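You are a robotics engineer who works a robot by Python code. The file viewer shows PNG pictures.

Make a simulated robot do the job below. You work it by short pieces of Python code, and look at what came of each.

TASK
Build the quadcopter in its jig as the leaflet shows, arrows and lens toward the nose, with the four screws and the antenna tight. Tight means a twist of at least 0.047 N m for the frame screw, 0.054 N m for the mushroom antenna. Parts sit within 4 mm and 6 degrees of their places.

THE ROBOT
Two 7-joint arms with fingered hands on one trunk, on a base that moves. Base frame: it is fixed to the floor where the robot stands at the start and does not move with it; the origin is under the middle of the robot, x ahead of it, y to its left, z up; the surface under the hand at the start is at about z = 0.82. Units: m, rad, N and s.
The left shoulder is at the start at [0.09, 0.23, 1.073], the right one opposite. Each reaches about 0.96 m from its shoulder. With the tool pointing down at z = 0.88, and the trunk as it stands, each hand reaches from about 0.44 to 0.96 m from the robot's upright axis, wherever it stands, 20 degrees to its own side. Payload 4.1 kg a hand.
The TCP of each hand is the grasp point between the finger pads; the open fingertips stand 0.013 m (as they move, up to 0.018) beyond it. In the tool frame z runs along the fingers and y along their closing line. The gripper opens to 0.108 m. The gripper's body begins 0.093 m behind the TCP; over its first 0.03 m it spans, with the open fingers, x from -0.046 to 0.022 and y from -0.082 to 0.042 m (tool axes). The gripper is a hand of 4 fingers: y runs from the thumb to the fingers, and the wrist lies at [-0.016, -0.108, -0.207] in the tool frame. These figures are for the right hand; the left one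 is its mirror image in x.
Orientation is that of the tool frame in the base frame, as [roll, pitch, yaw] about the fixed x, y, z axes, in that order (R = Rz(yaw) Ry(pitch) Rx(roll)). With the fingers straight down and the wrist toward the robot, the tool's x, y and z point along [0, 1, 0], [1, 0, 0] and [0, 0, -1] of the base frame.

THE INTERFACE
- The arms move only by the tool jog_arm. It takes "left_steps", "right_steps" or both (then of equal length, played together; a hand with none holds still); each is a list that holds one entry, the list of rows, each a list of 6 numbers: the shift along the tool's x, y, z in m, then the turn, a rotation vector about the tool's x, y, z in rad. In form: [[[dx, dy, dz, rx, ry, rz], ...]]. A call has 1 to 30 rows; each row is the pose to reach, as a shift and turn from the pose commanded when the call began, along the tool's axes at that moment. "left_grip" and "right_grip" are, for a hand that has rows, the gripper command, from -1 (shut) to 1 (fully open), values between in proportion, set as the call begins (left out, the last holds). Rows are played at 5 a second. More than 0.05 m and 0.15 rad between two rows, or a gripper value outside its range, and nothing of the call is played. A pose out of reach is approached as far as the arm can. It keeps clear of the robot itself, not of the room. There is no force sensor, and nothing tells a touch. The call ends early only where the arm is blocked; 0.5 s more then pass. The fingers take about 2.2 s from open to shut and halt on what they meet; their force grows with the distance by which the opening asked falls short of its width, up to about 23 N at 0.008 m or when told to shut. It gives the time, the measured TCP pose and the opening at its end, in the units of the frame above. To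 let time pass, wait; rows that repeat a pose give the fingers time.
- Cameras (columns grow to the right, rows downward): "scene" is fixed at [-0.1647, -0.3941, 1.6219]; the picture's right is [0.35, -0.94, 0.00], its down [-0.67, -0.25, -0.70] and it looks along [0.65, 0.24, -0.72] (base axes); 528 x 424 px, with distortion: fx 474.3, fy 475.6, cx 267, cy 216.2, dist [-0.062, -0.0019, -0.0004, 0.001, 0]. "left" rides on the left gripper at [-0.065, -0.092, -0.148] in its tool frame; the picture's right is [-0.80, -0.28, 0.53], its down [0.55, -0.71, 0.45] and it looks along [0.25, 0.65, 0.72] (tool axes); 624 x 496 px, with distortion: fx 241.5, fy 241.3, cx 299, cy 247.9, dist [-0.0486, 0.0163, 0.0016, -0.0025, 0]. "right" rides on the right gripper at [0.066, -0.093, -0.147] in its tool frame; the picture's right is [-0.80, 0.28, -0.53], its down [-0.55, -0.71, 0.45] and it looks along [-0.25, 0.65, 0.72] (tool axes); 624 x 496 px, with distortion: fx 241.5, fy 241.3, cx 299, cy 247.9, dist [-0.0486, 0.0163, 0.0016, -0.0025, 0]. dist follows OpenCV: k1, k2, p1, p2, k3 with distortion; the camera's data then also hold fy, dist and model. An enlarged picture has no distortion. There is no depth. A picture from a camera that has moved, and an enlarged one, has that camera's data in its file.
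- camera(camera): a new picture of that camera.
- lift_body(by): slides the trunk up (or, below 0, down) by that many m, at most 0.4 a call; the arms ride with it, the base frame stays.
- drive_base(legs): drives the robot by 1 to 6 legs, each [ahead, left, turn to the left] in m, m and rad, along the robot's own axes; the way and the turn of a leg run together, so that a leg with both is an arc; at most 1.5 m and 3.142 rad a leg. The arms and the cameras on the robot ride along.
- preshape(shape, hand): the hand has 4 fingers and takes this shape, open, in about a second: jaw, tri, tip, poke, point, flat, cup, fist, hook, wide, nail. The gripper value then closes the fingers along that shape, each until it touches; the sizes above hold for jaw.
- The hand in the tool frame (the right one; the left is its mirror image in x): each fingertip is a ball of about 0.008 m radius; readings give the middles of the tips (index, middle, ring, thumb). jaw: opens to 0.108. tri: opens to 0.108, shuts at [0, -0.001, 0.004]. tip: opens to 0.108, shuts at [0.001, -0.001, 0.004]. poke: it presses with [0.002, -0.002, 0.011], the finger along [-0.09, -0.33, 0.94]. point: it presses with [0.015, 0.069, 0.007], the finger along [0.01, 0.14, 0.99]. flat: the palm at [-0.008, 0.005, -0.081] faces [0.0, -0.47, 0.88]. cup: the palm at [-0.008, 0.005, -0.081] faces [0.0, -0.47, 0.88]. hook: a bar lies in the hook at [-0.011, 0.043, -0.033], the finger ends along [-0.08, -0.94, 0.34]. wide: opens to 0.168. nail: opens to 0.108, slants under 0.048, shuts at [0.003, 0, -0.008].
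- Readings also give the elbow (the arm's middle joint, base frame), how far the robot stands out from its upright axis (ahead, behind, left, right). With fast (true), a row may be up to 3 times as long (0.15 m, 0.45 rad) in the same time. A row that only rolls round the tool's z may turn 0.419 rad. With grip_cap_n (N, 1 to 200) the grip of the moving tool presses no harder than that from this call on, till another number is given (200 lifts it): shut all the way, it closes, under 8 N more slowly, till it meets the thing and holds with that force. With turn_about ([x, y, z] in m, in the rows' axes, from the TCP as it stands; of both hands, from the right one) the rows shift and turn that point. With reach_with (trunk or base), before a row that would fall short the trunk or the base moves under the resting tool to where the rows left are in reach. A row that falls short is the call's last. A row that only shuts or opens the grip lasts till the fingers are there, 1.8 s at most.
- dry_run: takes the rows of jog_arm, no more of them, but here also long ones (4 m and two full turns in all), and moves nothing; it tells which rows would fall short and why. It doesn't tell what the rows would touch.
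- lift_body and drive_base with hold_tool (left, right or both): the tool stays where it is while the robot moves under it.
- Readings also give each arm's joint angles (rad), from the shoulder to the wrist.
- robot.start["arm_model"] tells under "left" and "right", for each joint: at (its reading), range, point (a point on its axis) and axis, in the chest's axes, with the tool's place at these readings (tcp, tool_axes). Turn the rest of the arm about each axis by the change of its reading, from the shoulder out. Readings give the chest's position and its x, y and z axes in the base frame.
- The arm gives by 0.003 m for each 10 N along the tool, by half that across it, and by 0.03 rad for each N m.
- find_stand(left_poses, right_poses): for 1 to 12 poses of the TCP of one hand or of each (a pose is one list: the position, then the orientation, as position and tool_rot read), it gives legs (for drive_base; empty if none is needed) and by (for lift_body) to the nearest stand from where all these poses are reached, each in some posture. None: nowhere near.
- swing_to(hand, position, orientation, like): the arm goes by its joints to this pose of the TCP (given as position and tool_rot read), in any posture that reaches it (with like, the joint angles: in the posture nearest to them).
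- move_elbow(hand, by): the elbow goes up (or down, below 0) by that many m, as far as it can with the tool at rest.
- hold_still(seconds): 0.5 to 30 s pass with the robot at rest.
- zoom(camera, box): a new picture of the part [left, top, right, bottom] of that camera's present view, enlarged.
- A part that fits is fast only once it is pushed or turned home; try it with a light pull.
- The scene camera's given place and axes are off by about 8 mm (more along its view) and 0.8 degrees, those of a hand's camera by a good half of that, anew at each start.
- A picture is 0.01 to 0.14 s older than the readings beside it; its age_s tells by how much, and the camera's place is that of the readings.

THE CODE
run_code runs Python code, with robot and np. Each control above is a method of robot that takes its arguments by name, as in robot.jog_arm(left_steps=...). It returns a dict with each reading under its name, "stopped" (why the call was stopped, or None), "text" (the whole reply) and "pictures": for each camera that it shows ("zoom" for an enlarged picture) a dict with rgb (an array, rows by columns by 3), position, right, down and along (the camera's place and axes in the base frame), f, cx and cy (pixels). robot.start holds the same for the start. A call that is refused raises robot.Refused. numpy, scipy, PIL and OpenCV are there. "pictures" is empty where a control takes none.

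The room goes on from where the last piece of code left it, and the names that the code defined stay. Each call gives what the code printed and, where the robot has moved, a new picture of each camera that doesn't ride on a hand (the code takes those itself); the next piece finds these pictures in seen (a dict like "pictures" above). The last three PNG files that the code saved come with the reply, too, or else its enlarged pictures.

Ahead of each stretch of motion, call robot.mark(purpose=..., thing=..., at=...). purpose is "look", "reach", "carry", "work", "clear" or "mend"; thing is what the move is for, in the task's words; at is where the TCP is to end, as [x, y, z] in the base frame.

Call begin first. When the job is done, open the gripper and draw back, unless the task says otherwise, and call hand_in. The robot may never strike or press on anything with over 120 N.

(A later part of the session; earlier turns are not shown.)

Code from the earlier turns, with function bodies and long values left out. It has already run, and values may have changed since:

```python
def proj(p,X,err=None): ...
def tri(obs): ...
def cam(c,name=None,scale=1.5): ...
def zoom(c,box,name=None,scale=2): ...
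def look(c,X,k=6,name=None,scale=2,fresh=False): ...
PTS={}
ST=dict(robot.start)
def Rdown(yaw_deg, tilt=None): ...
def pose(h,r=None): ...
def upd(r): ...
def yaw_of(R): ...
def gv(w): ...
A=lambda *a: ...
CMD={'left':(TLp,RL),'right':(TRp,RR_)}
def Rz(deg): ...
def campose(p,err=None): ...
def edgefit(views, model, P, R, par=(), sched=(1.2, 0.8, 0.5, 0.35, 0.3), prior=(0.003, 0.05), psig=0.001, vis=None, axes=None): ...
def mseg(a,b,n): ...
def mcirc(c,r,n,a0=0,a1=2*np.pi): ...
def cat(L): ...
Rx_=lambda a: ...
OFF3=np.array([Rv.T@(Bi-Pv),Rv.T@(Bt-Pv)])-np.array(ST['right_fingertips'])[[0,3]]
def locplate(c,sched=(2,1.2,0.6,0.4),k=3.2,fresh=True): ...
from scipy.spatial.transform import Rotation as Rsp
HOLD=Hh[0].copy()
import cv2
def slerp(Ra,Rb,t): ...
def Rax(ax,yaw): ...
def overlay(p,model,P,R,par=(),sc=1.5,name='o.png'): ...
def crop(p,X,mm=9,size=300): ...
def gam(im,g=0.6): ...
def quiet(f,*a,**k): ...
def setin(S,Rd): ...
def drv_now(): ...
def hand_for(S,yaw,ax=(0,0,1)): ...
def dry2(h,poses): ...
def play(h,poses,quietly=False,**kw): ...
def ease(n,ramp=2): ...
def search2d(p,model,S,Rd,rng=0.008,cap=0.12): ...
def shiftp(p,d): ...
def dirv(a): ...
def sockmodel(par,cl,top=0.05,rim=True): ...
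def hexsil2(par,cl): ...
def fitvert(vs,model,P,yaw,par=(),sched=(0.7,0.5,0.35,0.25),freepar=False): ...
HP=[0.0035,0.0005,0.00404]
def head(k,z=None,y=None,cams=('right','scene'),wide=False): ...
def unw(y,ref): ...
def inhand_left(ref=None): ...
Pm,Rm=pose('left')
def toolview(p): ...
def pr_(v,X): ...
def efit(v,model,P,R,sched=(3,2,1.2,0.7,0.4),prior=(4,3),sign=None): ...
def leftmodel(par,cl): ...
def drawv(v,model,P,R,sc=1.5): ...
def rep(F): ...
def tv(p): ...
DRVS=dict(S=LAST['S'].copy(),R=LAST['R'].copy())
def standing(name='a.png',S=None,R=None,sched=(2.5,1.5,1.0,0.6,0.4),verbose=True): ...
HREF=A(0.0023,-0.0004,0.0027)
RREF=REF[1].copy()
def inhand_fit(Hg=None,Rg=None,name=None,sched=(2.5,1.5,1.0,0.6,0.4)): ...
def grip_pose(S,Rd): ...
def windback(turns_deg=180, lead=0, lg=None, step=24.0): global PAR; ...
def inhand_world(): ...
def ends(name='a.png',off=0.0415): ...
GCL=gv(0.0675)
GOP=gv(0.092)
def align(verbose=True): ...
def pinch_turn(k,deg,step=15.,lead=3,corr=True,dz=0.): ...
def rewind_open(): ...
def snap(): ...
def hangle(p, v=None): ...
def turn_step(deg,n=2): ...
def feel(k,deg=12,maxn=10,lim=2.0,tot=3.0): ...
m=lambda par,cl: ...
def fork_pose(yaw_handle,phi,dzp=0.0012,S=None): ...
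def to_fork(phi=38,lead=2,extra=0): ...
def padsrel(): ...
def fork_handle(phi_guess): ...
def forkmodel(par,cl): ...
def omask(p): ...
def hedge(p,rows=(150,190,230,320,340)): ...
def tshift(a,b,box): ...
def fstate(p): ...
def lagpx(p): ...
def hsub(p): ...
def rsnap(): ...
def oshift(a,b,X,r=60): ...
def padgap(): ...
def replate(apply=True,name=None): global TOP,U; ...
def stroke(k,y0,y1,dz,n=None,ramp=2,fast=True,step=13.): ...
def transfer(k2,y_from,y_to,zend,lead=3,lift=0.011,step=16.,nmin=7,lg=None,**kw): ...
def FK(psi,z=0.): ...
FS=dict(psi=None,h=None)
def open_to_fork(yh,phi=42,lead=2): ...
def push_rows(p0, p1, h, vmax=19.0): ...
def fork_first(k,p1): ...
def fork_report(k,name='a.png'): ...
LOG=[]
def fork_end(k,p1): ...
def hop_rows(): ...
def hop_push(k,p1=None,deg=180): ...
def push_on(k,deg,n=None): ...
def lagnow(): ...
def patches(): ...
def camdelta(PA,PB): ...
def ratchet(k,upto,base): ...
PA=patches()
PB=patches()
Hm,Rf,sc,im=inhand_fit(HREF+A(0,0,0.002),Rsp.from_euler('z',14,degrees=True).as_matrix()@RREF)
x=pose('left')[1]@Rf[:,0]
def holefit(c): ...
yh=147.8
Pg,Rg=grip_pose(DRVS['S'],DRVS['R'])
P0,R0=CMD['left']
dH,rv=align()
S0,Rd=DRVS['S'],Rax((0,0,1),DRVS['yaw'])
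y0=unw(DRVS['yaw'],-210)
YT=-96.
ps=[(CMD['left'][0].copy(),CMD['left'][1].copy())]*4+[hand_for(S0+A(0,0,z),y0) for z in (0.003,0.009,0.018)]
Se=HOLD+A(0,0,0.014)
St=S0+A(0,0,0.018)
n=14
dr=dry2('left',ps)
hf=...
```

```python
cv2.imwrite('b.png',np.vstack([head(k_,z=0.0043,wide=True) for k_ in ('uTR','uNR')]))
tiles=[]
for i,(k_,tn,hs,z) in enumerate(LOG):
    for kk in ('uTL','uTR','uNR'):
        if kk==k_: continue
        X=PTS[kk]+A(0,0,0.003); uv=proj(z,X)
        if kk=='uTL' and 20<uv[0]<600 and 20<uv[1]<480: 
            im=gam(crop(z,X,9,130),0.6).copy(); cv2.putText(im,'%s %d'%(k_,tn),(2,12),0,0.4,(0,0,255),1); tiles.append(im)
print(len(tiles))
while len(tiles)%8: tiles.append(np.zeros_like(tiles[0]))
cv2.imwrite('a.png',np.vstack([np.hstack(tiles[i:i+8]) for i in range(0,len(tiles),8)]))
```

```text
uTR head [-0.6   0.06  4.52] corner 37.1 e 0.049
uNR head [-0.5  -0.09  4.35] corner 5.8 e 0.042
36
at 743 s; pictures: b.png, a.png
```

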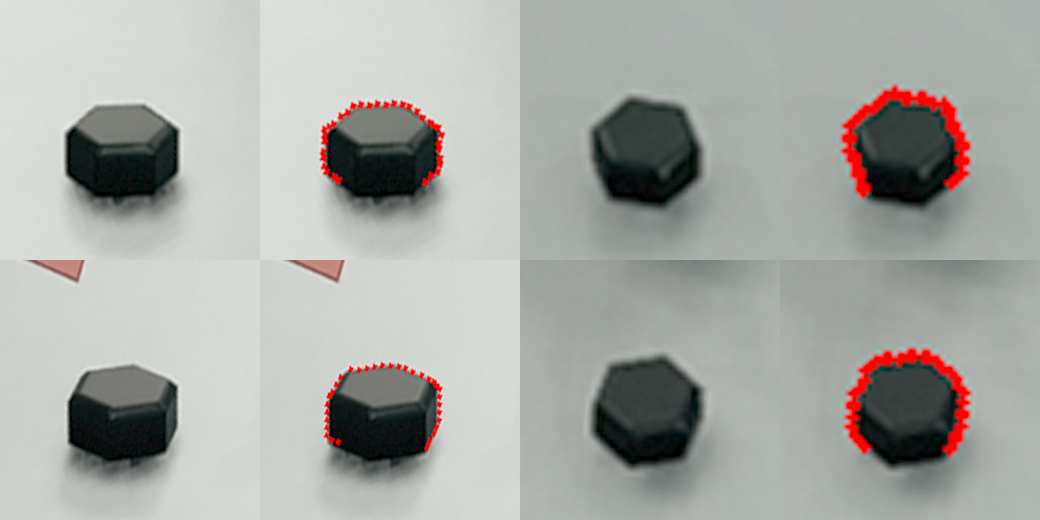

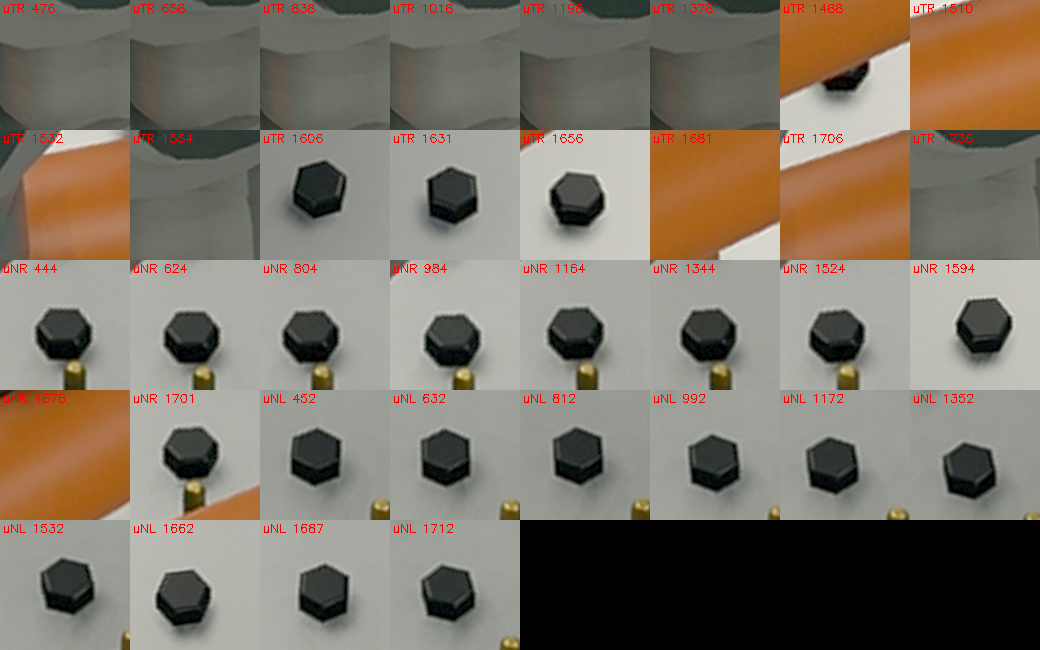

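```python
TT=[552,557,562.5,568,573,579,583.6,584.7,585.7,586.8,587.8,591.7,592.8,593.8,595,596,597,598,622.5,628.6,634,639.5,645,651,657,661,666,667,692,701,707,712.5,718,723,729,733.7,735,736]
print(len(TT),len(LOG))
def hexang(z,kk):
    X=PTS[kk]+A(-0.0005,0,0.0043); uv=proj(z,X)
    if not(25<uv[0]<600 and 25<uv[1]<475): return None
    g=cv2.GaussianBlur(cv2.cvtColor(z['rgb'],cv2.COLOR_RGB2GRAY),(0,0),3); x,y=int(uv[0]),int(uv[1])
    d,s=search2d(z,lambda par,cl:mcirc([0,0,-0.001],0.0039,24),X,np.eye(3),0.003); z2=shiftp(z,d); best=None
    for yy in (0,15,30,45):
        r=fitvert([z2],hexsil2,X,yy,par=HP)
        if best is None or r[3]<best[3]: best=r
    return (round(best[1],1),round(best[3],3)) if best[3]<0.09 else None
for t,(k_,tn,hs,z) in zip(TT,LOG):
    out=[]
    for kk in ('uTL','uTR','uNR'):
        try: out.append(hexang(z,kk) if kk!=k_ and not(kk=='uNR' and k_=='uTR') else None)
        except Exception as e: out.append(None)
    if any(out): print(t,k_,int(tn),out)
```

```text
38 38
552 uTR 476 [(np.float64(17.0), np.float64(0.076)), None, None]
557 uTR 658 [(np.float64(13.5), np.float64(0.047)), None, None]
562.5 uTR 838 [(np.float64(19.3), np.float64(0.069)), None, None]
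568 uTR 1018 [(np.float64(15.6), np.float64(0.069)), None, None]
573 uTR 1198 [(np.float64(16.8), np.float64(0.06)), None, None]
579 uTR 1378 [(np.float64(13.0), np.float64(0.053)), None, None]
583.6 uTR 1488 [(np.float64(24.7), np.float64(0.043)), None, None]
584.7 uTR 1510 [(np.float64(39.1), np.float64(0.03)), None, None]
585.7 uTR 1532 [(np.float64(54.5), np.float64(0.035)), None, None]
586.8 uTR 1554 [(np.float64(31.8), np.float64(0.047)), None, None]
591.7 uTR 1606 [(np.float64(58.1), np.float64(0.03)), None, None]
592.8 uTR 1631 [(np.float64(53.8), np.float64(0.027)), None, None]
593.8 uTR 1656 [(np.float64(53.8), np.float64(0.044)), None, None]
595 uTR 1681 [(np.float64(13.1), np.float64(0.087)), None, None]
596 uTR 1706 [(np.float64(28.5), np.float64(0.044)), None, None]
597 uTR 1736 [(np.float64(13.4), np.float64(0.066)), None, None]
622.5 uNR 444 [(np.float64(43.0), np.float64(0.047)), (np.float64(37.6), np.float64(0.037)), None]
628.6 uNR 624 [(np.float64(58.2), np.float64(0.043)), (np.float64(35.7), np.float64(0.039)), None]
634 uNR 804 [(np.float64(1.3), np.float64(0.034)), (np.float64(37.1), np.float64(0.037)), None]
639.5 uNR 984 [(np.float64(4.8), np.float64(0.045)), (np.float64(35.3), np.float64(0.037)), None]
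645 uNR 1164 [(np.float64(59.8), np.float64(0.044)), (np.float64(40.8), np.float64(0.028)), None]
651 uNR 1344 [(np.float64(54.7), np.float64(0.048)), (np.float64(37.7), np.float64(0.033)), None]
657 uNR 1524 [(np.float64(3.8), np.float64(0.04)), (np.float64(38.7), np.float64(0.044)), None]
661 uNR 1594 [(np.float64(0.7), np.float64(0.03)), None, None]
666 uNR 1676 [(np.float64(2.8), np.float64(0.077)), (np.float64(34.5), np.float64(0.021)), None]
667 uNR 1701 [(np.float64(6.0), np.float64(0.04)), (np.float64(33.9), np.float64(0.027)), None]
692 uNL 452 [(np.float64(5.1), np.float64(0.039)), (np.float64(34.9), np.float64(0.028)), (np.float64(59.4), np.float64(0.035))]
701 uNL 632 [(np.float64(11.5), np.float64(0.033)), (np.float64(37.1), np.float64(0.02)), (np.float64(3.3), np.float64(0.031))]
707 uNL 812 [(np.float64(9.1), np.float64(0.03)), (np.float64(39.2), np.float64(0.03)), (np.float64(6.2), np.float64(0.026))]
712.5 uNL 992 [(np.float64(12.8), np.float64(0.037)), (np.float64(39.6), np.float64(0.025)), (np.float64(5.0), np.float64(0.03))]
718 uNL 1172 [(np.float64(10.1), np.float64(0.035)), (np.float64(35.9), np.float64(0.019)), (np.float64(3.6), np.float64(0.029))]
723 uNL 1352 [(np.float64(20.0), np.float64(0.037)), (np.float64(39.9), np.float64(0.022)), (np.float64(6.7), np.float64(0.029))]
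729 uNL 1532 [(np.float64(21.8), np.float64(0.031)), (np.float64(38.9), np.float64(0.02)), (np.float64(5.6), np.float64(0.034))]
733.7 uNL 1662 [(np.float64(22.6), np.float64(0.038)), None, None]
735 uNL 1687 [(np.float64(19.4), np.float64(0.033)), None, None]
736 uNL 1712 [(np.float64(21.0), np.float64(0.036)), (np.float64(41.2), np.float64(0.033)), (np.float64(6.7), np.float64(0.032))]
at 743 s; pictures: none, as the robot has not moved
```

```python
HREC={'t':[743.5]}
def headpics(): return {k_:look('scene',PTS[k_]+A(0,0,0.004),6) for k_ in ('uTL','uTR','uNR','uNL')}
HP0=headpics()
def meas_stand(rng=0.008):
    S,Rd=drv_now(); vs=[shiftp(hf[c][0],hf[c][1]) for c in ('right','scene')]; m=lambda par,cl: sockmodel(par,cl,rim=True)
    ds=[search2d(p,m,S,Rd,rng) for p in vs]; Sn,e=tri([(p,proj(p,S)+d) for p,(d,_) in zip(vs,ds)])
    (S1,R1,_),s=quiet(edgefit,vs,m,Sn,Rd,sched=(0.7,0.5,0.35,0.3),prior=(0.002,0.03))
    print([round(d[1],2) for d in ds],e,'mouth-hole',((S1-HOLD)*1000).round(1),'tilt',np.degrees(R1[:2,2]).round(1))
    cv2.imwrite('a.png',np.hstack([cv2.resize(overlay(v,m,S1,R1,sc=1,name=None),(624,496)) for v in vs])); return S1,R1
S0,Rd=meas_stand()
cam('left'); p=look('left',HOLD+A(0,0,0.007),6); m=lambda par,cl: mcirc([0,0,0],0.0073,40); d,s=search2d(p,m,HOLD,np.eye(3),0.006); p=shiftp(p,d); d2,s2=search2d(p,lambda par,cl: sockmodel(par,cl,rim=True),S0,Rd,0.004); print(s,s2,d2/p['f']*0.21*1000)
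overlay(p,lambda par,cl: sockmodel(par,cl,rim=True),S0,Rd,sc=1,name='b.png');
```

```text
[np.float64(0.91), np.float64(0.87)] [0.00034787355979381477, 0.0003478735597936557] mouth-hole [ 2.7 -0.1 12.8] tilt [-0.6  0.5]
0.6947024393754901 0.8152871472398808 [0.2955 0.1478]
at 743 s; pictures: a.png, b.png
```

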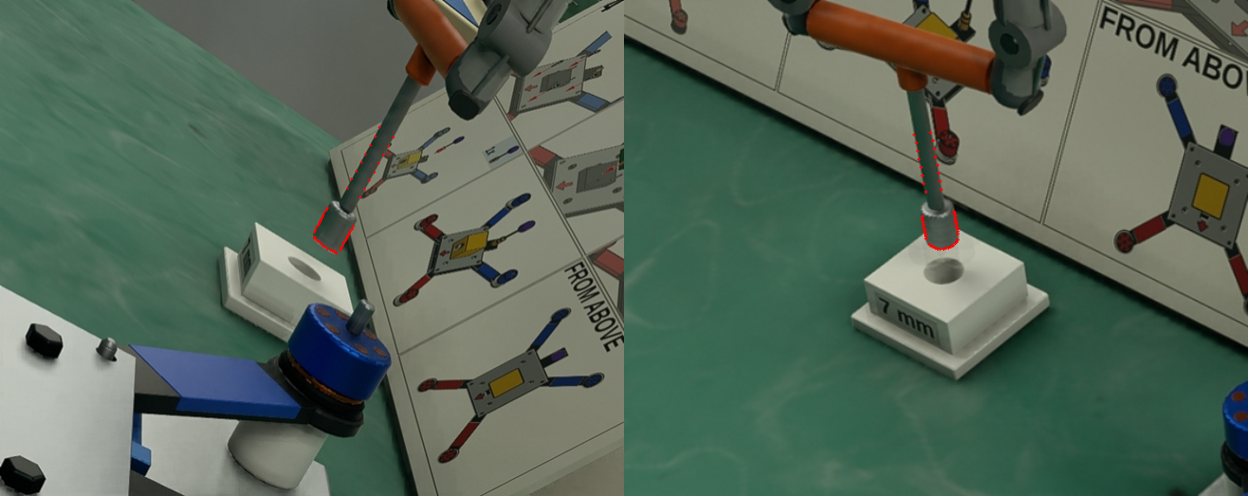

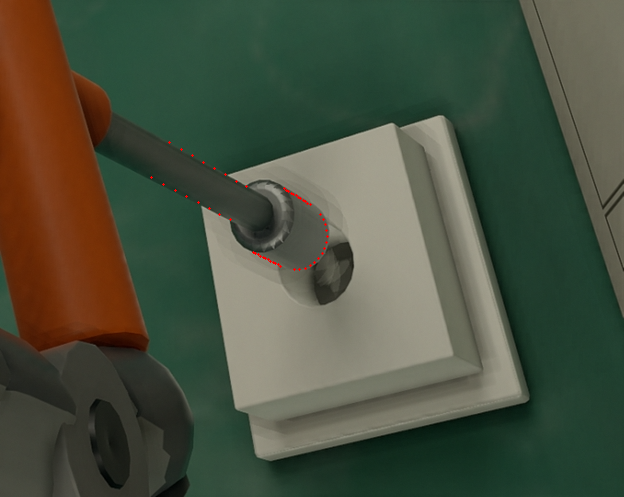

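```python
setin(S0,Rd); d=HOLD-S0; d[2]=0; d[0]-=0.0003; P,R=CMD['left'][0].copy(),CMD['left'][1].copy(); dz=0.8275-S0[2]
ps=[(P+d*u+A(0,0,dz*w),R) for u,w in ((0.8,0.1),(1,0.25),(1,0.42),(1,0.6),(1,0.8),(1,0.94),(1,1))]
play('left',ps); inhand_fit(name='c.png')
cam('right'); quiet(locplate,'right'); cv2.imwrite('a.png',np.hstack([cv2.resize(look(c,HOLD+A(0,0,0.03),4)['rgb'][:,:,::-1],(624,496)) for c in ('right','scene')]))
```

```text
t 745.4 err [1.1 0.5 2.1] [-0.2 -0.   0.1] w 0.0693 q [ 1.74  0.82 -2.17  1.14 -1.42  1.5  -0.75] [[0.0008, 0.0427, 0.0042], [0.0099, -0.002, -0.0617], [0.0274, -0.0049, -0.0706], [0.0044, -0.0426, 0.0029]]
in hand dH [2.4 3.9 2.6] drot [-0.1  0.9  0.1] score 0.99
at 745 s; pictures: scene, c.png, a.png
```

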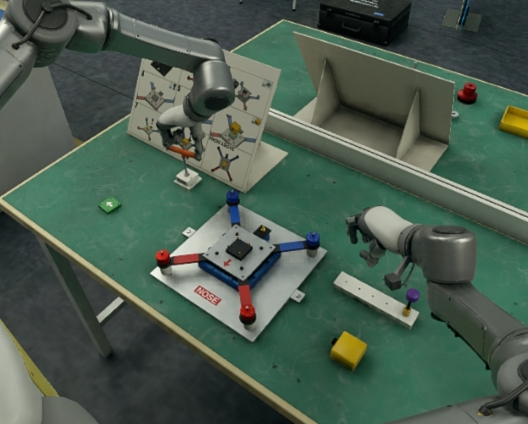

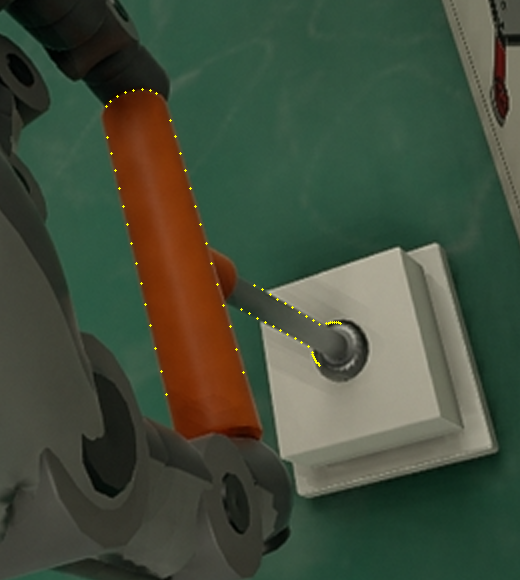

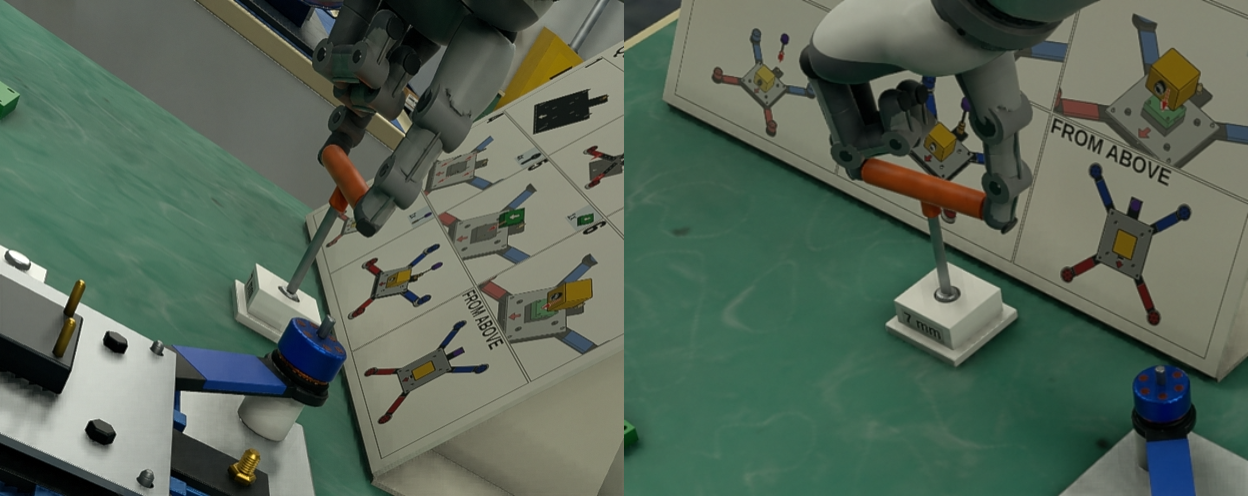

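```python
cam('left'); G0=np.mean([PTS['g%d'%i] for i in range(4)],0); print(G0,[PTS['g%d'%i] for i in range(4)])
vs=[look(c,G0,6) for c in ('scene','right','left')]
cv2.imwrite('a.png',np.hstack([gam(crop(v,G0,35,420),0.7) for v in vs]))
def rect(p,O,ex,ey,w,h,sc):
    u,v=np.meshgrid(np.arange(int(w*sc))/sc/1000,np.arange(int(h*sc))/sc/1000); X=O+u[...,None]*ex+v[...,None]*ey; uv=proj(p,X.reshape(-1,3)).reshape(*u.shape,2).astype(np.float32)
    return cv2.remap(np.ascontiguousarray(p['rgb'][:,:,::-1]),uv[...,0],uv[...,1],cv2.INTER_CUBIC)
a=zoom('right',[290,40,400,128]); b=zoom('scene',[200,80,280,144]); 
cv2.imwrite('b.png',np.hstack([gam(cv2.resize(np.ascontiguousarray(p['rgb'][:,:,::-1]),(700,556)),0.8) for p in (a,b)]))
print(OFF3)
```

```text
[0.4608 0.2517 0.8306] [array([0.4807, 0.2602, 0.8306]), array([0.4694, 0.2319, 0.8306]), array([0.441 , 0.2432, 0.8306]), array([0.4523, 0.2715, 0.8306])]
[[-0.0025  0.0005 -0.0023]
 [-0.0008  0.0005 -0.0017]]
at 745 s; pictures: a.png, b.png
```

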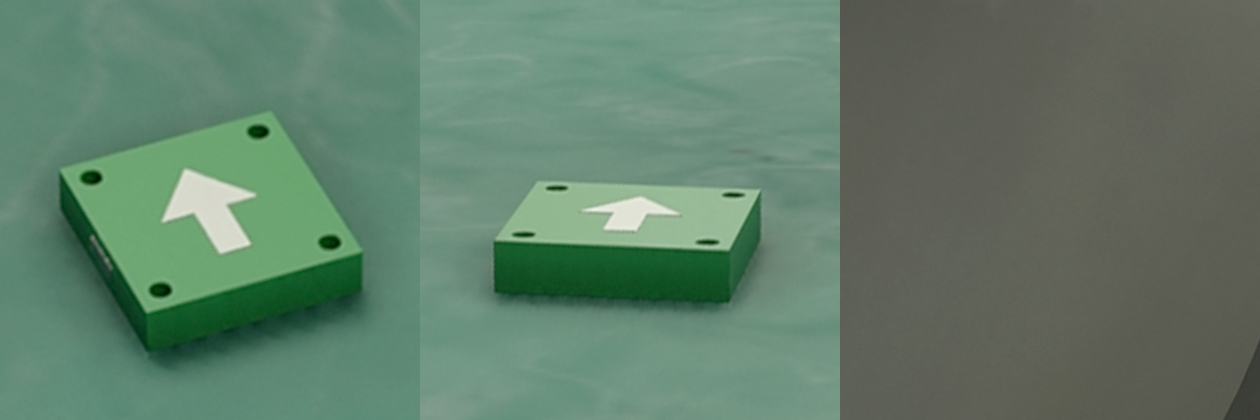

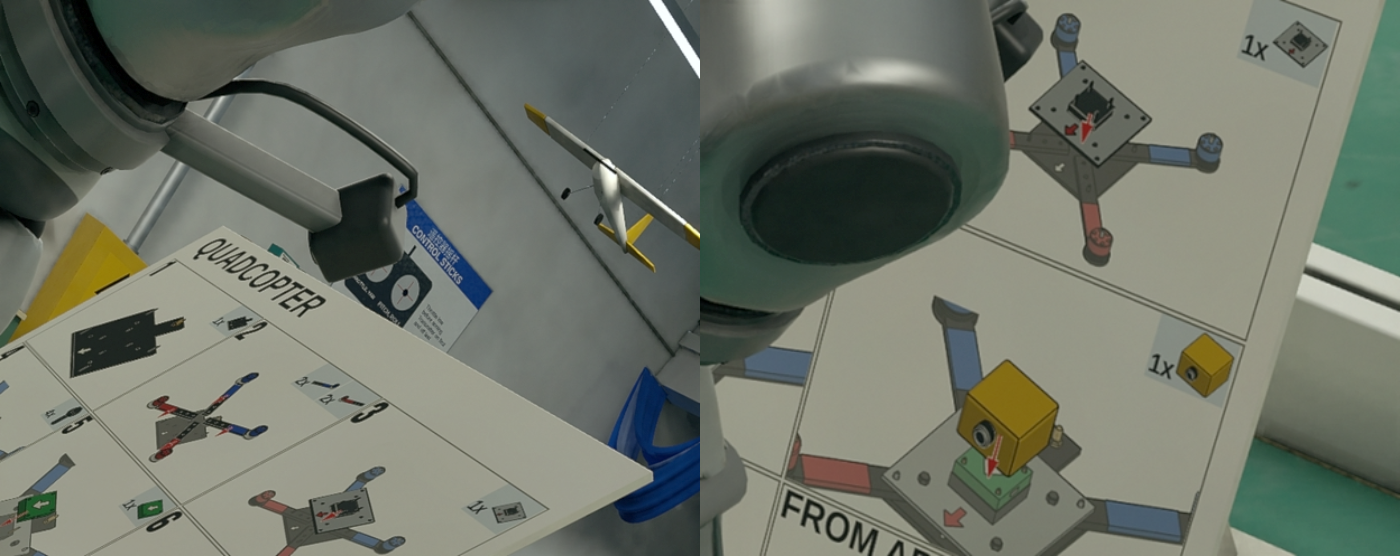

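```python
def boardmodel(par,cl):
    w,a,r,h=(BPAR if len(par)==0 else par); L=[]
    for sx in(-1,1):
        for sy in(-1,1): L.append(mcirc([sx*a,sy*a,0],r,12))
    for i in range(4):
        Q=Rz(90*i); c=Q.T@cl; f=lambda a_,b_,n: tuple(m@Q.T for m in mseg(a_,b_,n))
        L.append(f([w,-w*0.94,0],[w,w*0.94,0],18))
        if c[0]>w: L.append(f([w,-w*0.9,-h],[w,w*0.9,-h],12))
        if (c[0]>w)!=(c[1]>w): L.append(f([w,w,-0.001],[w,w,-h+0.001],5))
    return cat(L)
BPAR=A(0.0195,0.0153,0.0018,0.009)
Rb=Rz(68.2); vs=[look(c,G0,6) for c in ('scene','right')]
ds=[search2d(p,boardmodel,G0,Rb,0.008) for p in vs]; print(ds); Pn,e=tri([(p,proj(p,G0)+d) for p,(d,_) in zip(vs,ds)]); print(Pn,e)
Pb,Rb,par=edgefit(vs,boardmodel,Pn,Rb,BPAR,sched=(1.0,0.7,0.5,0.35))
cv2.imwrite('b.png',np.hstack([cv2.resize(overlay(v,boardmodel,Pb,Rb,par=par,sc=1,name=None),(624,496)) for v in vs]))
Pr,Rr=pose('right'); print(ST['right_fingertips'],ST['right_width'])
p=look('scene',Pr,6); cv2.imwrite('a.png',gam(cv2.resize(np.ascontiguousarray(p['rgb'][:,:,::-1]),None,fx=1.8,fy=1.8,interpolation=cv2.INTER_CUBIC),0.6))
```

```text
[(array([0., 1.]), np.float64(0.9869313122632849)), (array([-1.,  2.]), np.float64(0.9407967587219939))]
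[0.4609 0.252  0.8298] [0.00010061481869127358, 0.00010061481869116268]
 fit: [('scene', 154, 0.12), ('right', 154, 0.16)] P [0.4612 0.2522 0.8298] ypr [68.19 -0.25 -0.12] [19.38 15.19  1.67  9.05]
[[0.0028, 0.0161, -0.0073], [-0.0088, -0.004, -0.0518], [-0.0272, -0.0074, -0.0598], [0.0002, -0.017, -0.0088]] 0.0151
at 745 s; pictures: b.png, a.png
```

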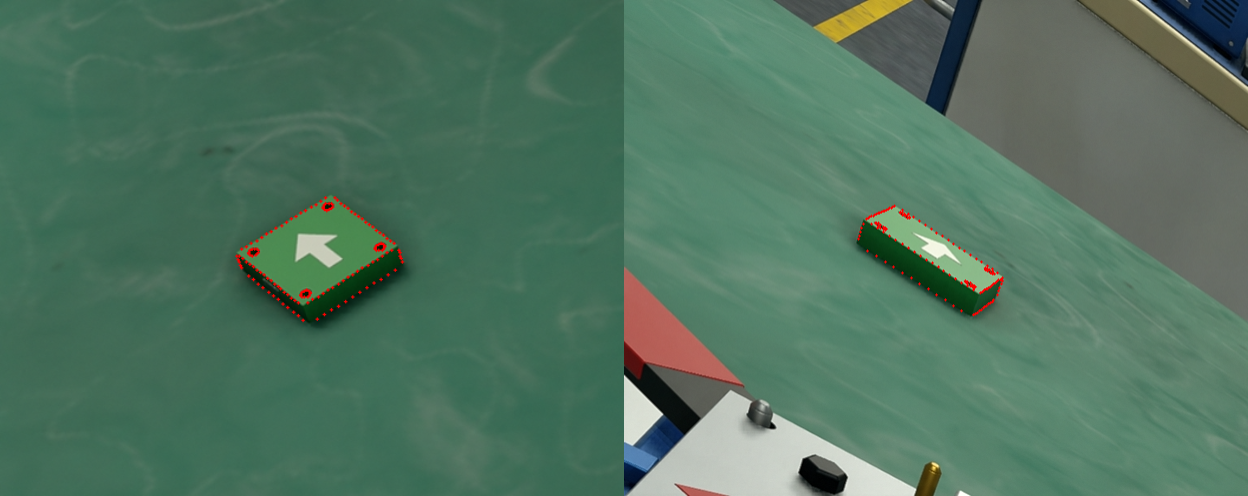

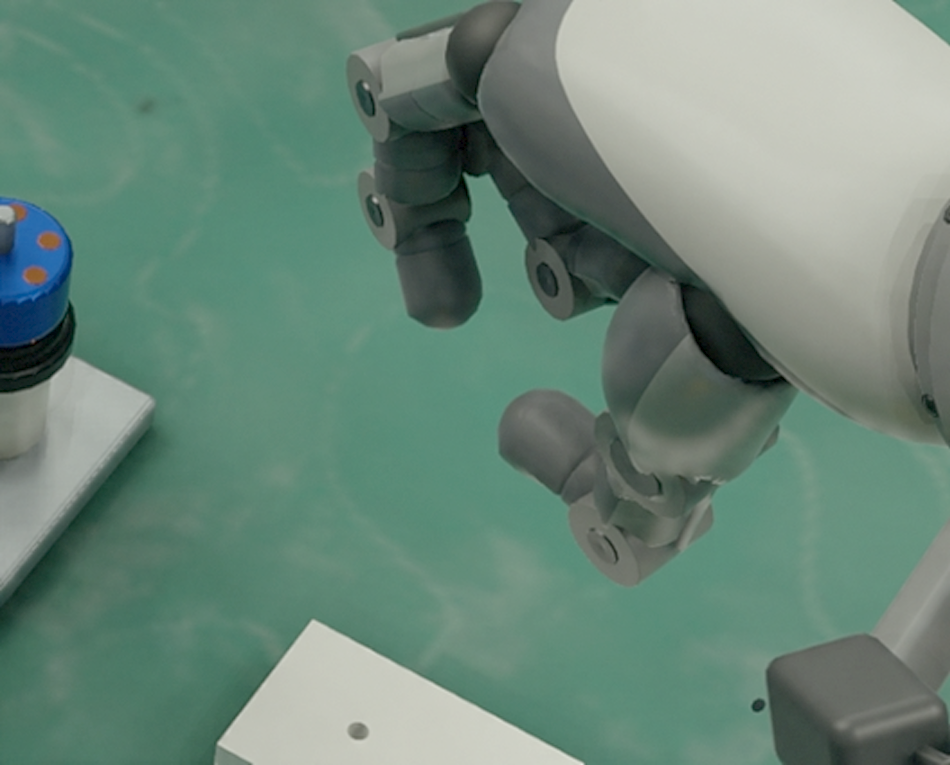

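```python
BPAR=A(0.0194,0.0152,0.00172,0.00905); BRD=(Pb.copy(),Rz(68.2))
P,R=CMD['left'][0].copy(),CMD['left'][1].copy(); y0=yaw_of(R); Rp=Rdown(-21.8); Pe=A(Pb[0],Pb[1],0.875)
robot.mark(purpose='clear',thing='hex driver, left in its stand',at=(P+A(0,0,0.05)).tolist())
ps=[(P,R)]*3+[(P+A(0,0,z),R) for z in (0.006,0.018,0.034)]; Pt=P+A(0,0,0.05)
for t in ease(13,3):
    Q=Pt+(Pe-Pt)*t; Q[2]=Pt[2]+0.006*min(1,5*t)+(Pe[2]-Pt[2]-0.006)*np.clip((t-0.4)/0.6,0,1)**1.3
    ps.append((Q,slerp(R,Rp,t)))
print(dry2('left',ps))
play('left',ps,fast=True,left_grip=GOP)
robot.mark(purpose='reach',thing='green board',at=[Pb[0],Pb[1],0.826])
upd(robot.preshape(shape='nail',hand='left')); print(ST['left_fingertips'],ST['left_width'])
cam('right'); quiet(locplate,'right'); cv2.imwrite('a.png',np.hstack([cv2.resize(look(c,HOLD+A(0,0,0.04),4)['rgb'][:,:,::-1],(624,496)) for c in ('right','scene')]))
```

```text
every row is in reach
 t 751.3 err [ 1.7 -0.6  0.1] [-0.3  0.1 -0.2] w 0.0915 q [ 1.67  1.71 -2.17  2.05 -2.26  0.46 -2.05] [[-0.0005, 0.0526, 0.0043], [0.0089, -0.0035, -0.0504], [0.0265, -0.0072, -0.0601], [0.0057, -0.0537, 0.0031]]
[[-0.001, 0.0612, 0.0029], [0.0089, -0.0035, -0.0504], [0.0265, -0.0072, -0.0601], [0.0084, -0.0614, 0.0021]] 0.1047
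at 752 s; pictures: scene, a.png
```

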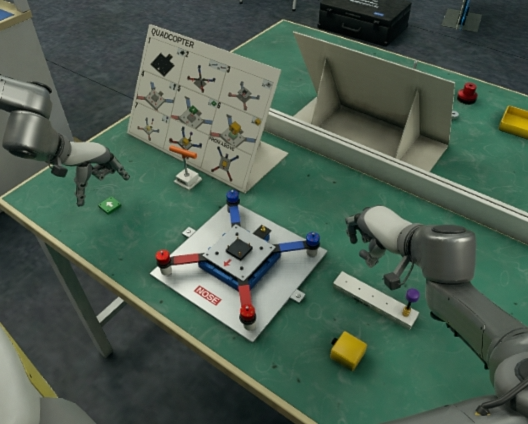

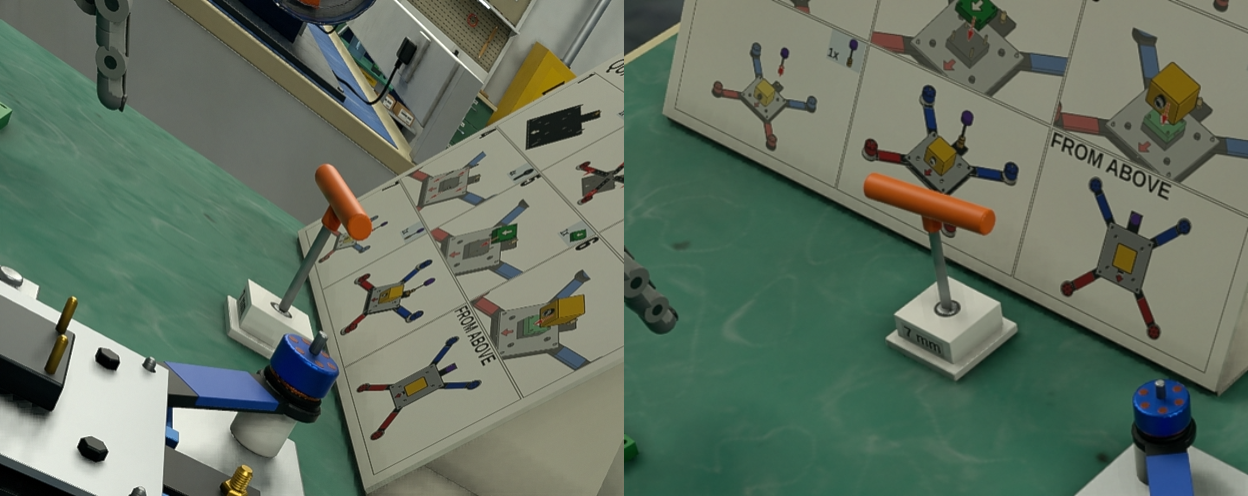

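```python
P,R=CMD['left'][0].copy(),CMD['left'][1].copy(); Pe=A(Pb[0]-0.0012,Pb[1]+0.0004,0.849)
play('left',[(P+(Pe-P)*t,R) for t in ease(7,2)],left_grip=gv(0.047))
def side3(X,r=45,name='a.png',cams=('right','scene','left'),k=6,px=None):
    cam('right'); quiet(locplate,'right'); cam('left'); px=px or 1260//len(cams)
    cv2.imwrite(name,np.hstack([gam(crop(look(c,X,k if c!='left' else 3),X,r,px),0.7) for c in cams]))
side3(Pb+A(0,0,0.012),50,cams=('right',),px=1000); side3(Pb+A(0,0,0.012),50,'b.png',cams=('scene','left'))
```

```text
t 754.0 err [-0.2  0.9  2. ] [-0.3  0.2 -0.3] w 0.0464 q [ 1.57  1.67 -2.12  2.05 -2.39  0.46 -1.91] [[-0.0009, 0.0277, -0.0077], [0.0097, -0.0044, -0.0509], [0.0262, -0.0079, -0.0598], [0.0023, -0.031, -0.0075]]
at 754 s; pictures: scene, a.png, b.png
```

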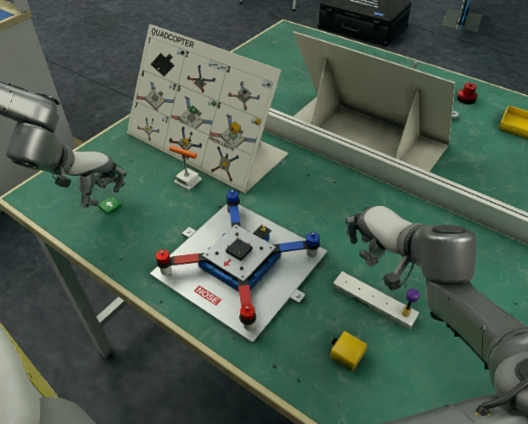

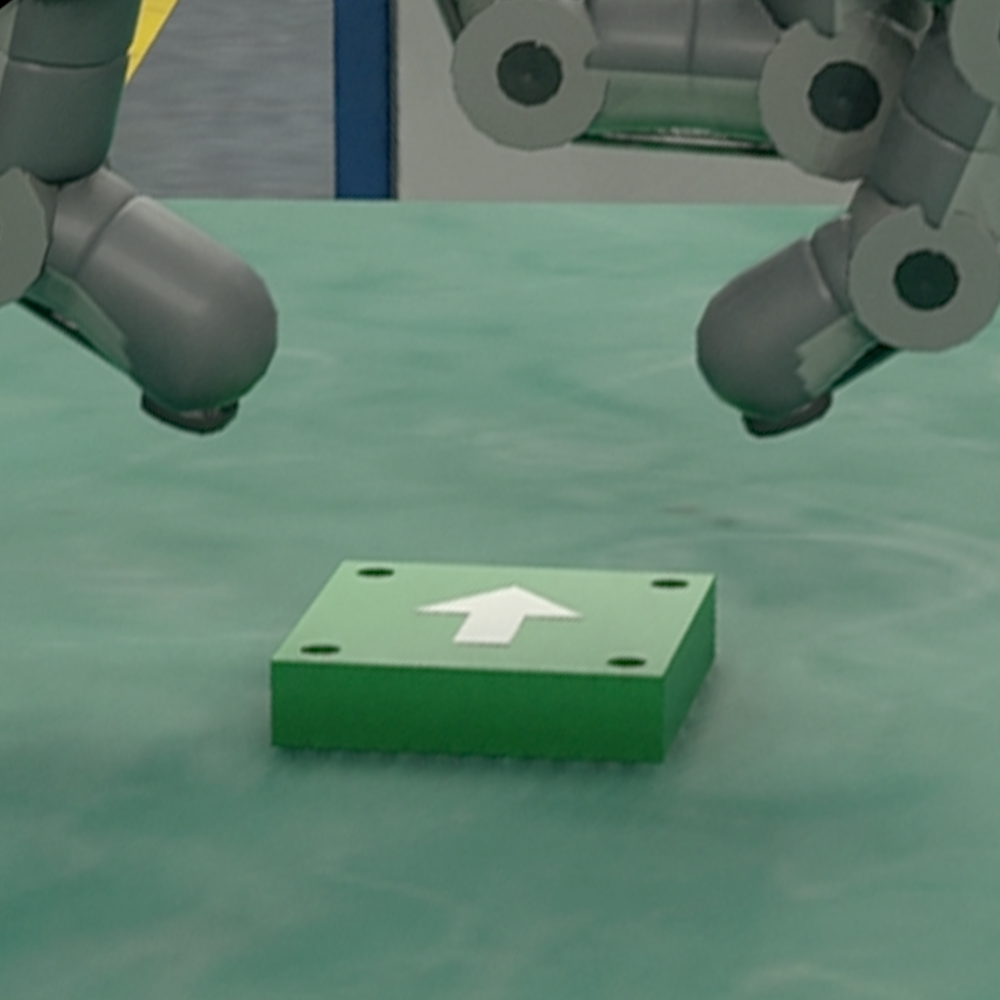

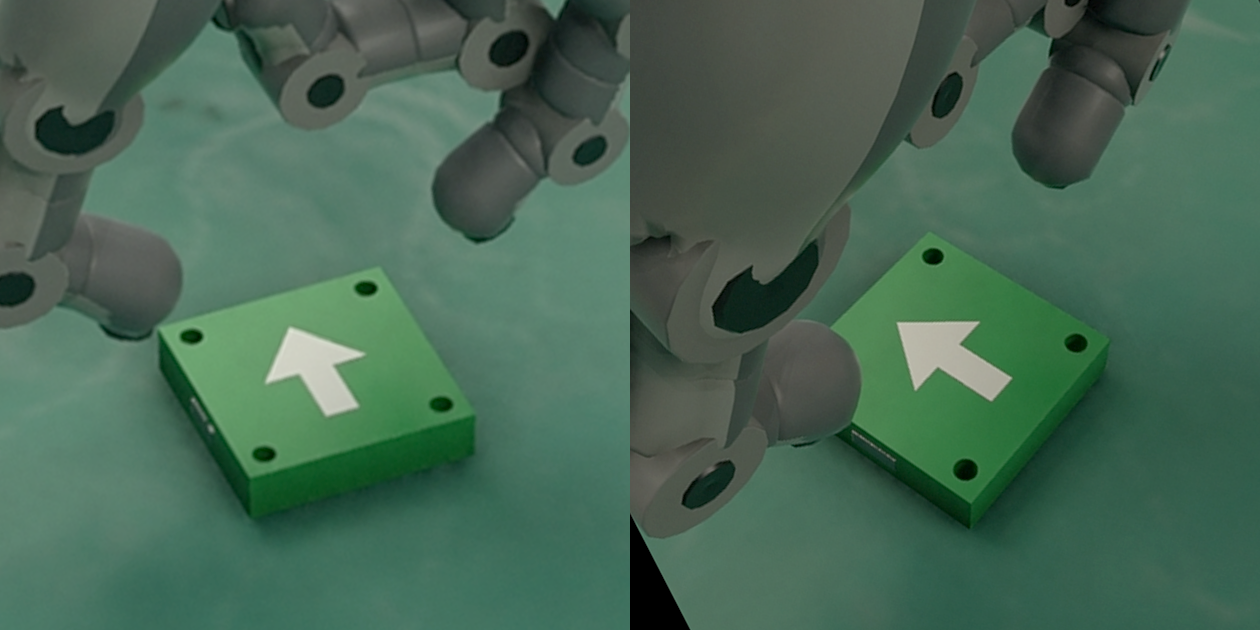

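```python
def uncrop(p,X,mm,size,xy):
    c=campose(p)[0]; v=X-c; e=np.cross(v,A(0,0,1)); e/=np.linalg.norm(e); u=np.cross(e,v); u/=np.linalg.norm(u)
    s=(np.array(xy,float)/(size-1)*2-1)*mm/1000; return proj(p,X+s[0]*e-s[1]*u)
Xc=Pb+A(0,0,0.012); V={c:look(c,Xc,6 if c!='left' else 3) for c in ('right','scene','left')}
for c in V:
    d,s=search2d(V[c],lambda par,cl:boardmodel((),cl),BRD[0],BRD[1],0.006); V[c+'0']=V[c]; V[c]=shiftp(V[c],d); print(c,d,round(s,2))
def tri3(**kw):
    X,e=tri([(V[c],uncrop(V[c+'0'],Xc,50,1000 if c=='right' else 630,xy)) for c,xy in kw.items()]); print((BRD[1].T@(X-BRD[0])*1000).round(1),(np.array(e)*1000).round(1)); return X
print('board frame: x along arrow, y to its left')
tb=tri3(right=(200,333),scene=(134,276),left=(175,378)); ib=tri3(right=(775,342),scene=(481,190),left=(430,139))
tn=tri3(right=(205,428),scene=(130,336)); in_=tri3(right=(765,432),scene=(483,239),left=(428,187))
Pm,Rm=pose('left'); print('tcp',(BRD[1].T@(Pm-BRD[0])*1000).round(1),(BRD[1].T@(CMD['left'][0]-BRD[0])*1000).round(1))
```

```text
right [0. 0.] 0.94
Traceback (most recent call last):
  File "code363", line 5, in <module>
    for c in V:
             ^
RuntimeError: dictionary changed size during iteration
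at 754 s; pictures: 3456_zoom.png, 3457_zoom.png, 3458_zoom.png
```

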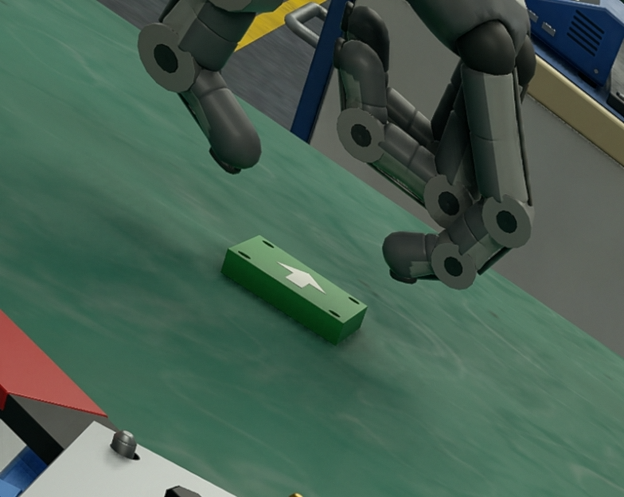

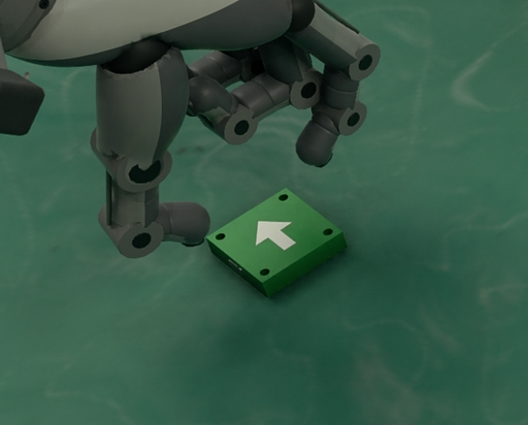

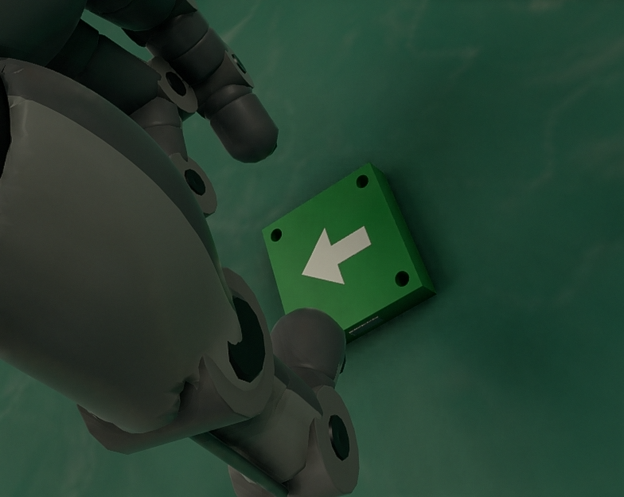

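```python
V={c:look(c,Xc,6 if c!='left' else 3) for c in ('right','scene','left')}
for c in ('right','scene','left'):
    d,s=search2d(V[c],lambda par,cl:boardmodel((),cl),BRD[0],BRD[1],0.006); V[c+'0']=V[c]; V[c]=shiftp(V[c],d); print(c,d,round(s,2))
def tri3(**kw):
    X,e=tri([(V[c],uncrop(V[c+'0'],Xc,50,1000 if c=='right' else 630,xy)) for c,xy in kw.items()]); print((BRD[1].T@(X-BRD[0])*1000).round(1),(np.array(e)*1000).round(1)); return X
print('board frame: x along arrow, y to its left')
tb=tri3(right=(200,333),scene=(134,276),left=(175,378)); ib=tri3(right=(775,342),scene=(481,190),left=(430,139))
tn=tri3(right=(205,428),scene=(130,336)); in_=tri3(right=(765,432),scene=(483,239),left=(428,187))
Pm,Rm=pose('left'); print('tcp',(BRD[1].T@(Pm-BRD[0])*1000).round(1),(BRD[1].T@(CMD['left'][0]-BRD[0])*1000).round(1)); cv2.imwrite('a.png',np.zeros((8,8,3),np.uint8))
```

```text
right [0. 0.] 0.94
scene [0. 0.] 0.97
left [ 0. -2.] 0.78
board frame: x along arrow, y to its left
[ 1.3 30.2 28.2] [0.7 0.7 0.2]
[ -0.9 -27.9  29.4] [0.2 0.3 0.2]
[ 1.1 30.7 17.5] [0.5 0.5]
[ -2.3 -27.2  20.4] [0.3 0.8 0.7]
tcp [ 0.6  1.8 21.2] [-0.1  1.3 19.2]
at 754 s; pictures: a.png
```

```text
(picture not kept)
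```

```python
P,R=CMD['left'][0].copy(),CMD['left'][1].copy(); R1=Rdown(-19.6)@Rx_(1.2); print(R1.round(3))
d=BRD[1]@A(-0.0002,-0.0012,0); 
play('left',[(P+d*min(1,2.5*t)+A(0,0,-0.029*t),slerp(R,R1,min(1,2.5*t))) for t in ease(7,2)])
side3(Pb,40,cams=('right',),px=1000); side3(Pb,40,'b.png',cams=('scene','left'))
```

```text
[[ 0.335  0.942 -0.02 ]
 [ 0.942 -0.335  0.007]
 [ 0.    -0.021 -1.   ]]
 t 755.7 err [ 1.6 -0.7  1.7] [0.1 0.3 0.3] w 0.0457 q [ 1.48  1.61 -2.08  2.02 -2.46  0.48 -1.8 ] [[-0.0002, 0.0302, -0.0078], [0.0097, -0.0044, -0.0509], [0.0262, -0.0079, -0.0598], [0.002, -0.0317, -0.0081]]
at 756 s; pictures: scene, a.png, b.png
```

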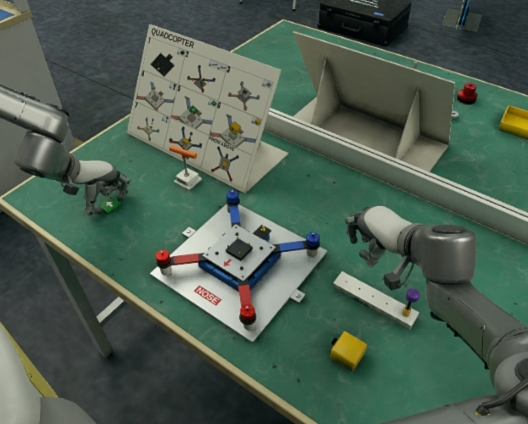

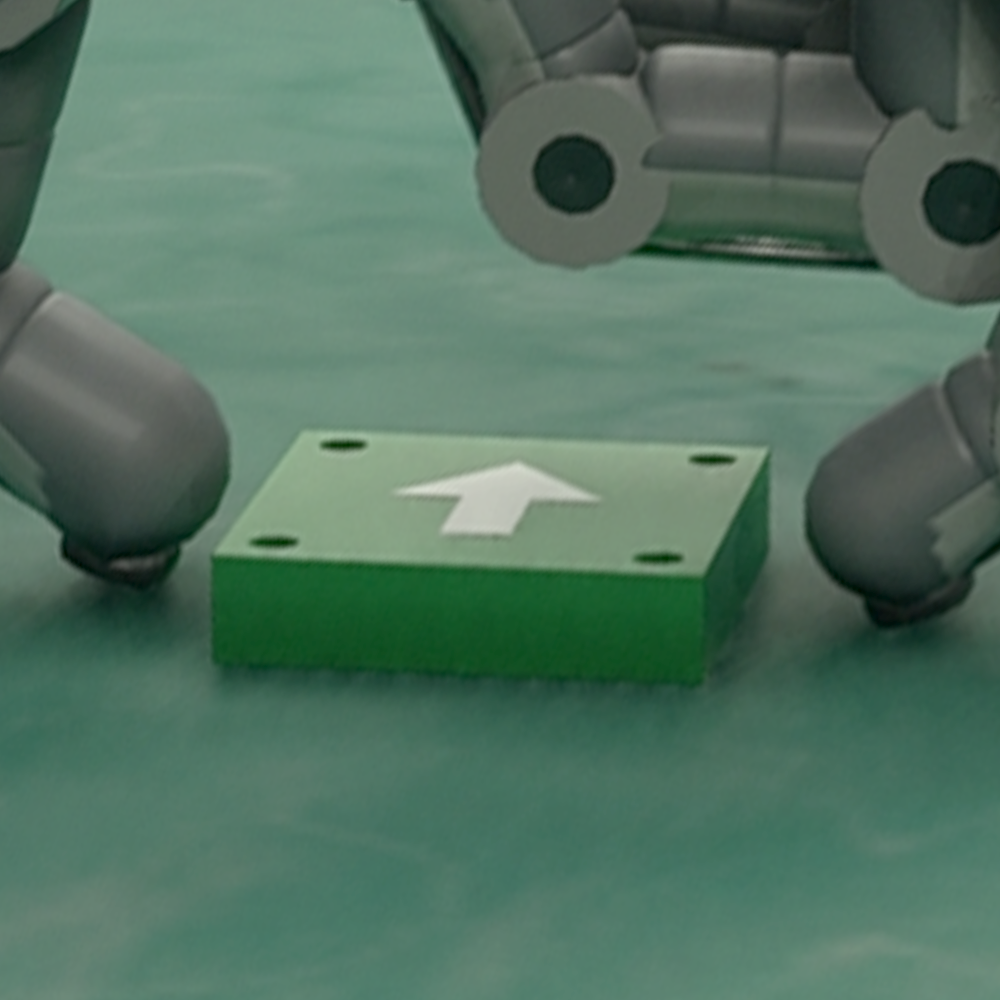

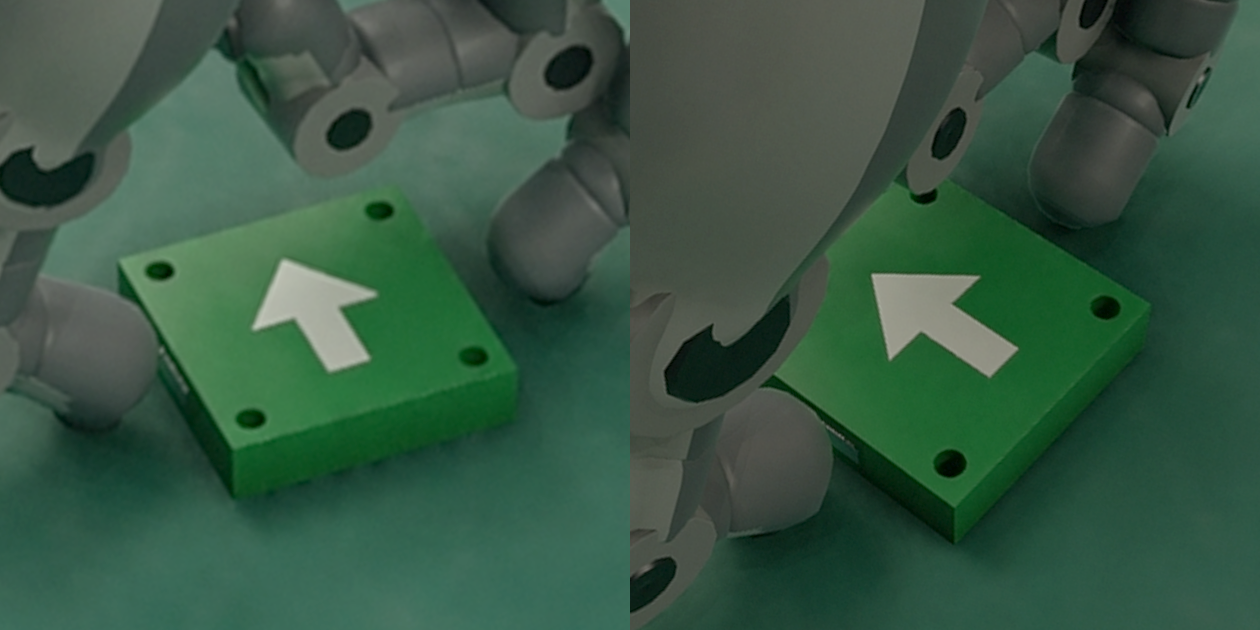

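```python
P,R=CMD['left'][0].copy(),CMD['left'][1].copy(); P1=P+A(0,0,-0.0012)+BRD[1]@A(0,0.0008,0); R1=Rdown(-19.6)@Rx_(0.2)
play('left',[(P1,R1)]*6,left_grip=-1,grip_cap_n=5)
side3(Pb,40,cams=('right',),px=1000); side3(Pb,40,'b.png',cams=('scene','left'))
```

```text
t 757.3 err [2.4 0.6 2.6] [-0.1 -0.1 -0.2] w 0.0357 q [ 1.45  1.61 -2.04  2.03 -2.52  0.5  -1.75] [[-0.0017, 0.0259, -0.0077], [0.0099, -0.0035, -0.0579], [0.0265, -0.0068, -0.0664], [0.0014, -0.0249, -0.0094]]
at 757 s; pictures: scene, a.png, b.png
```

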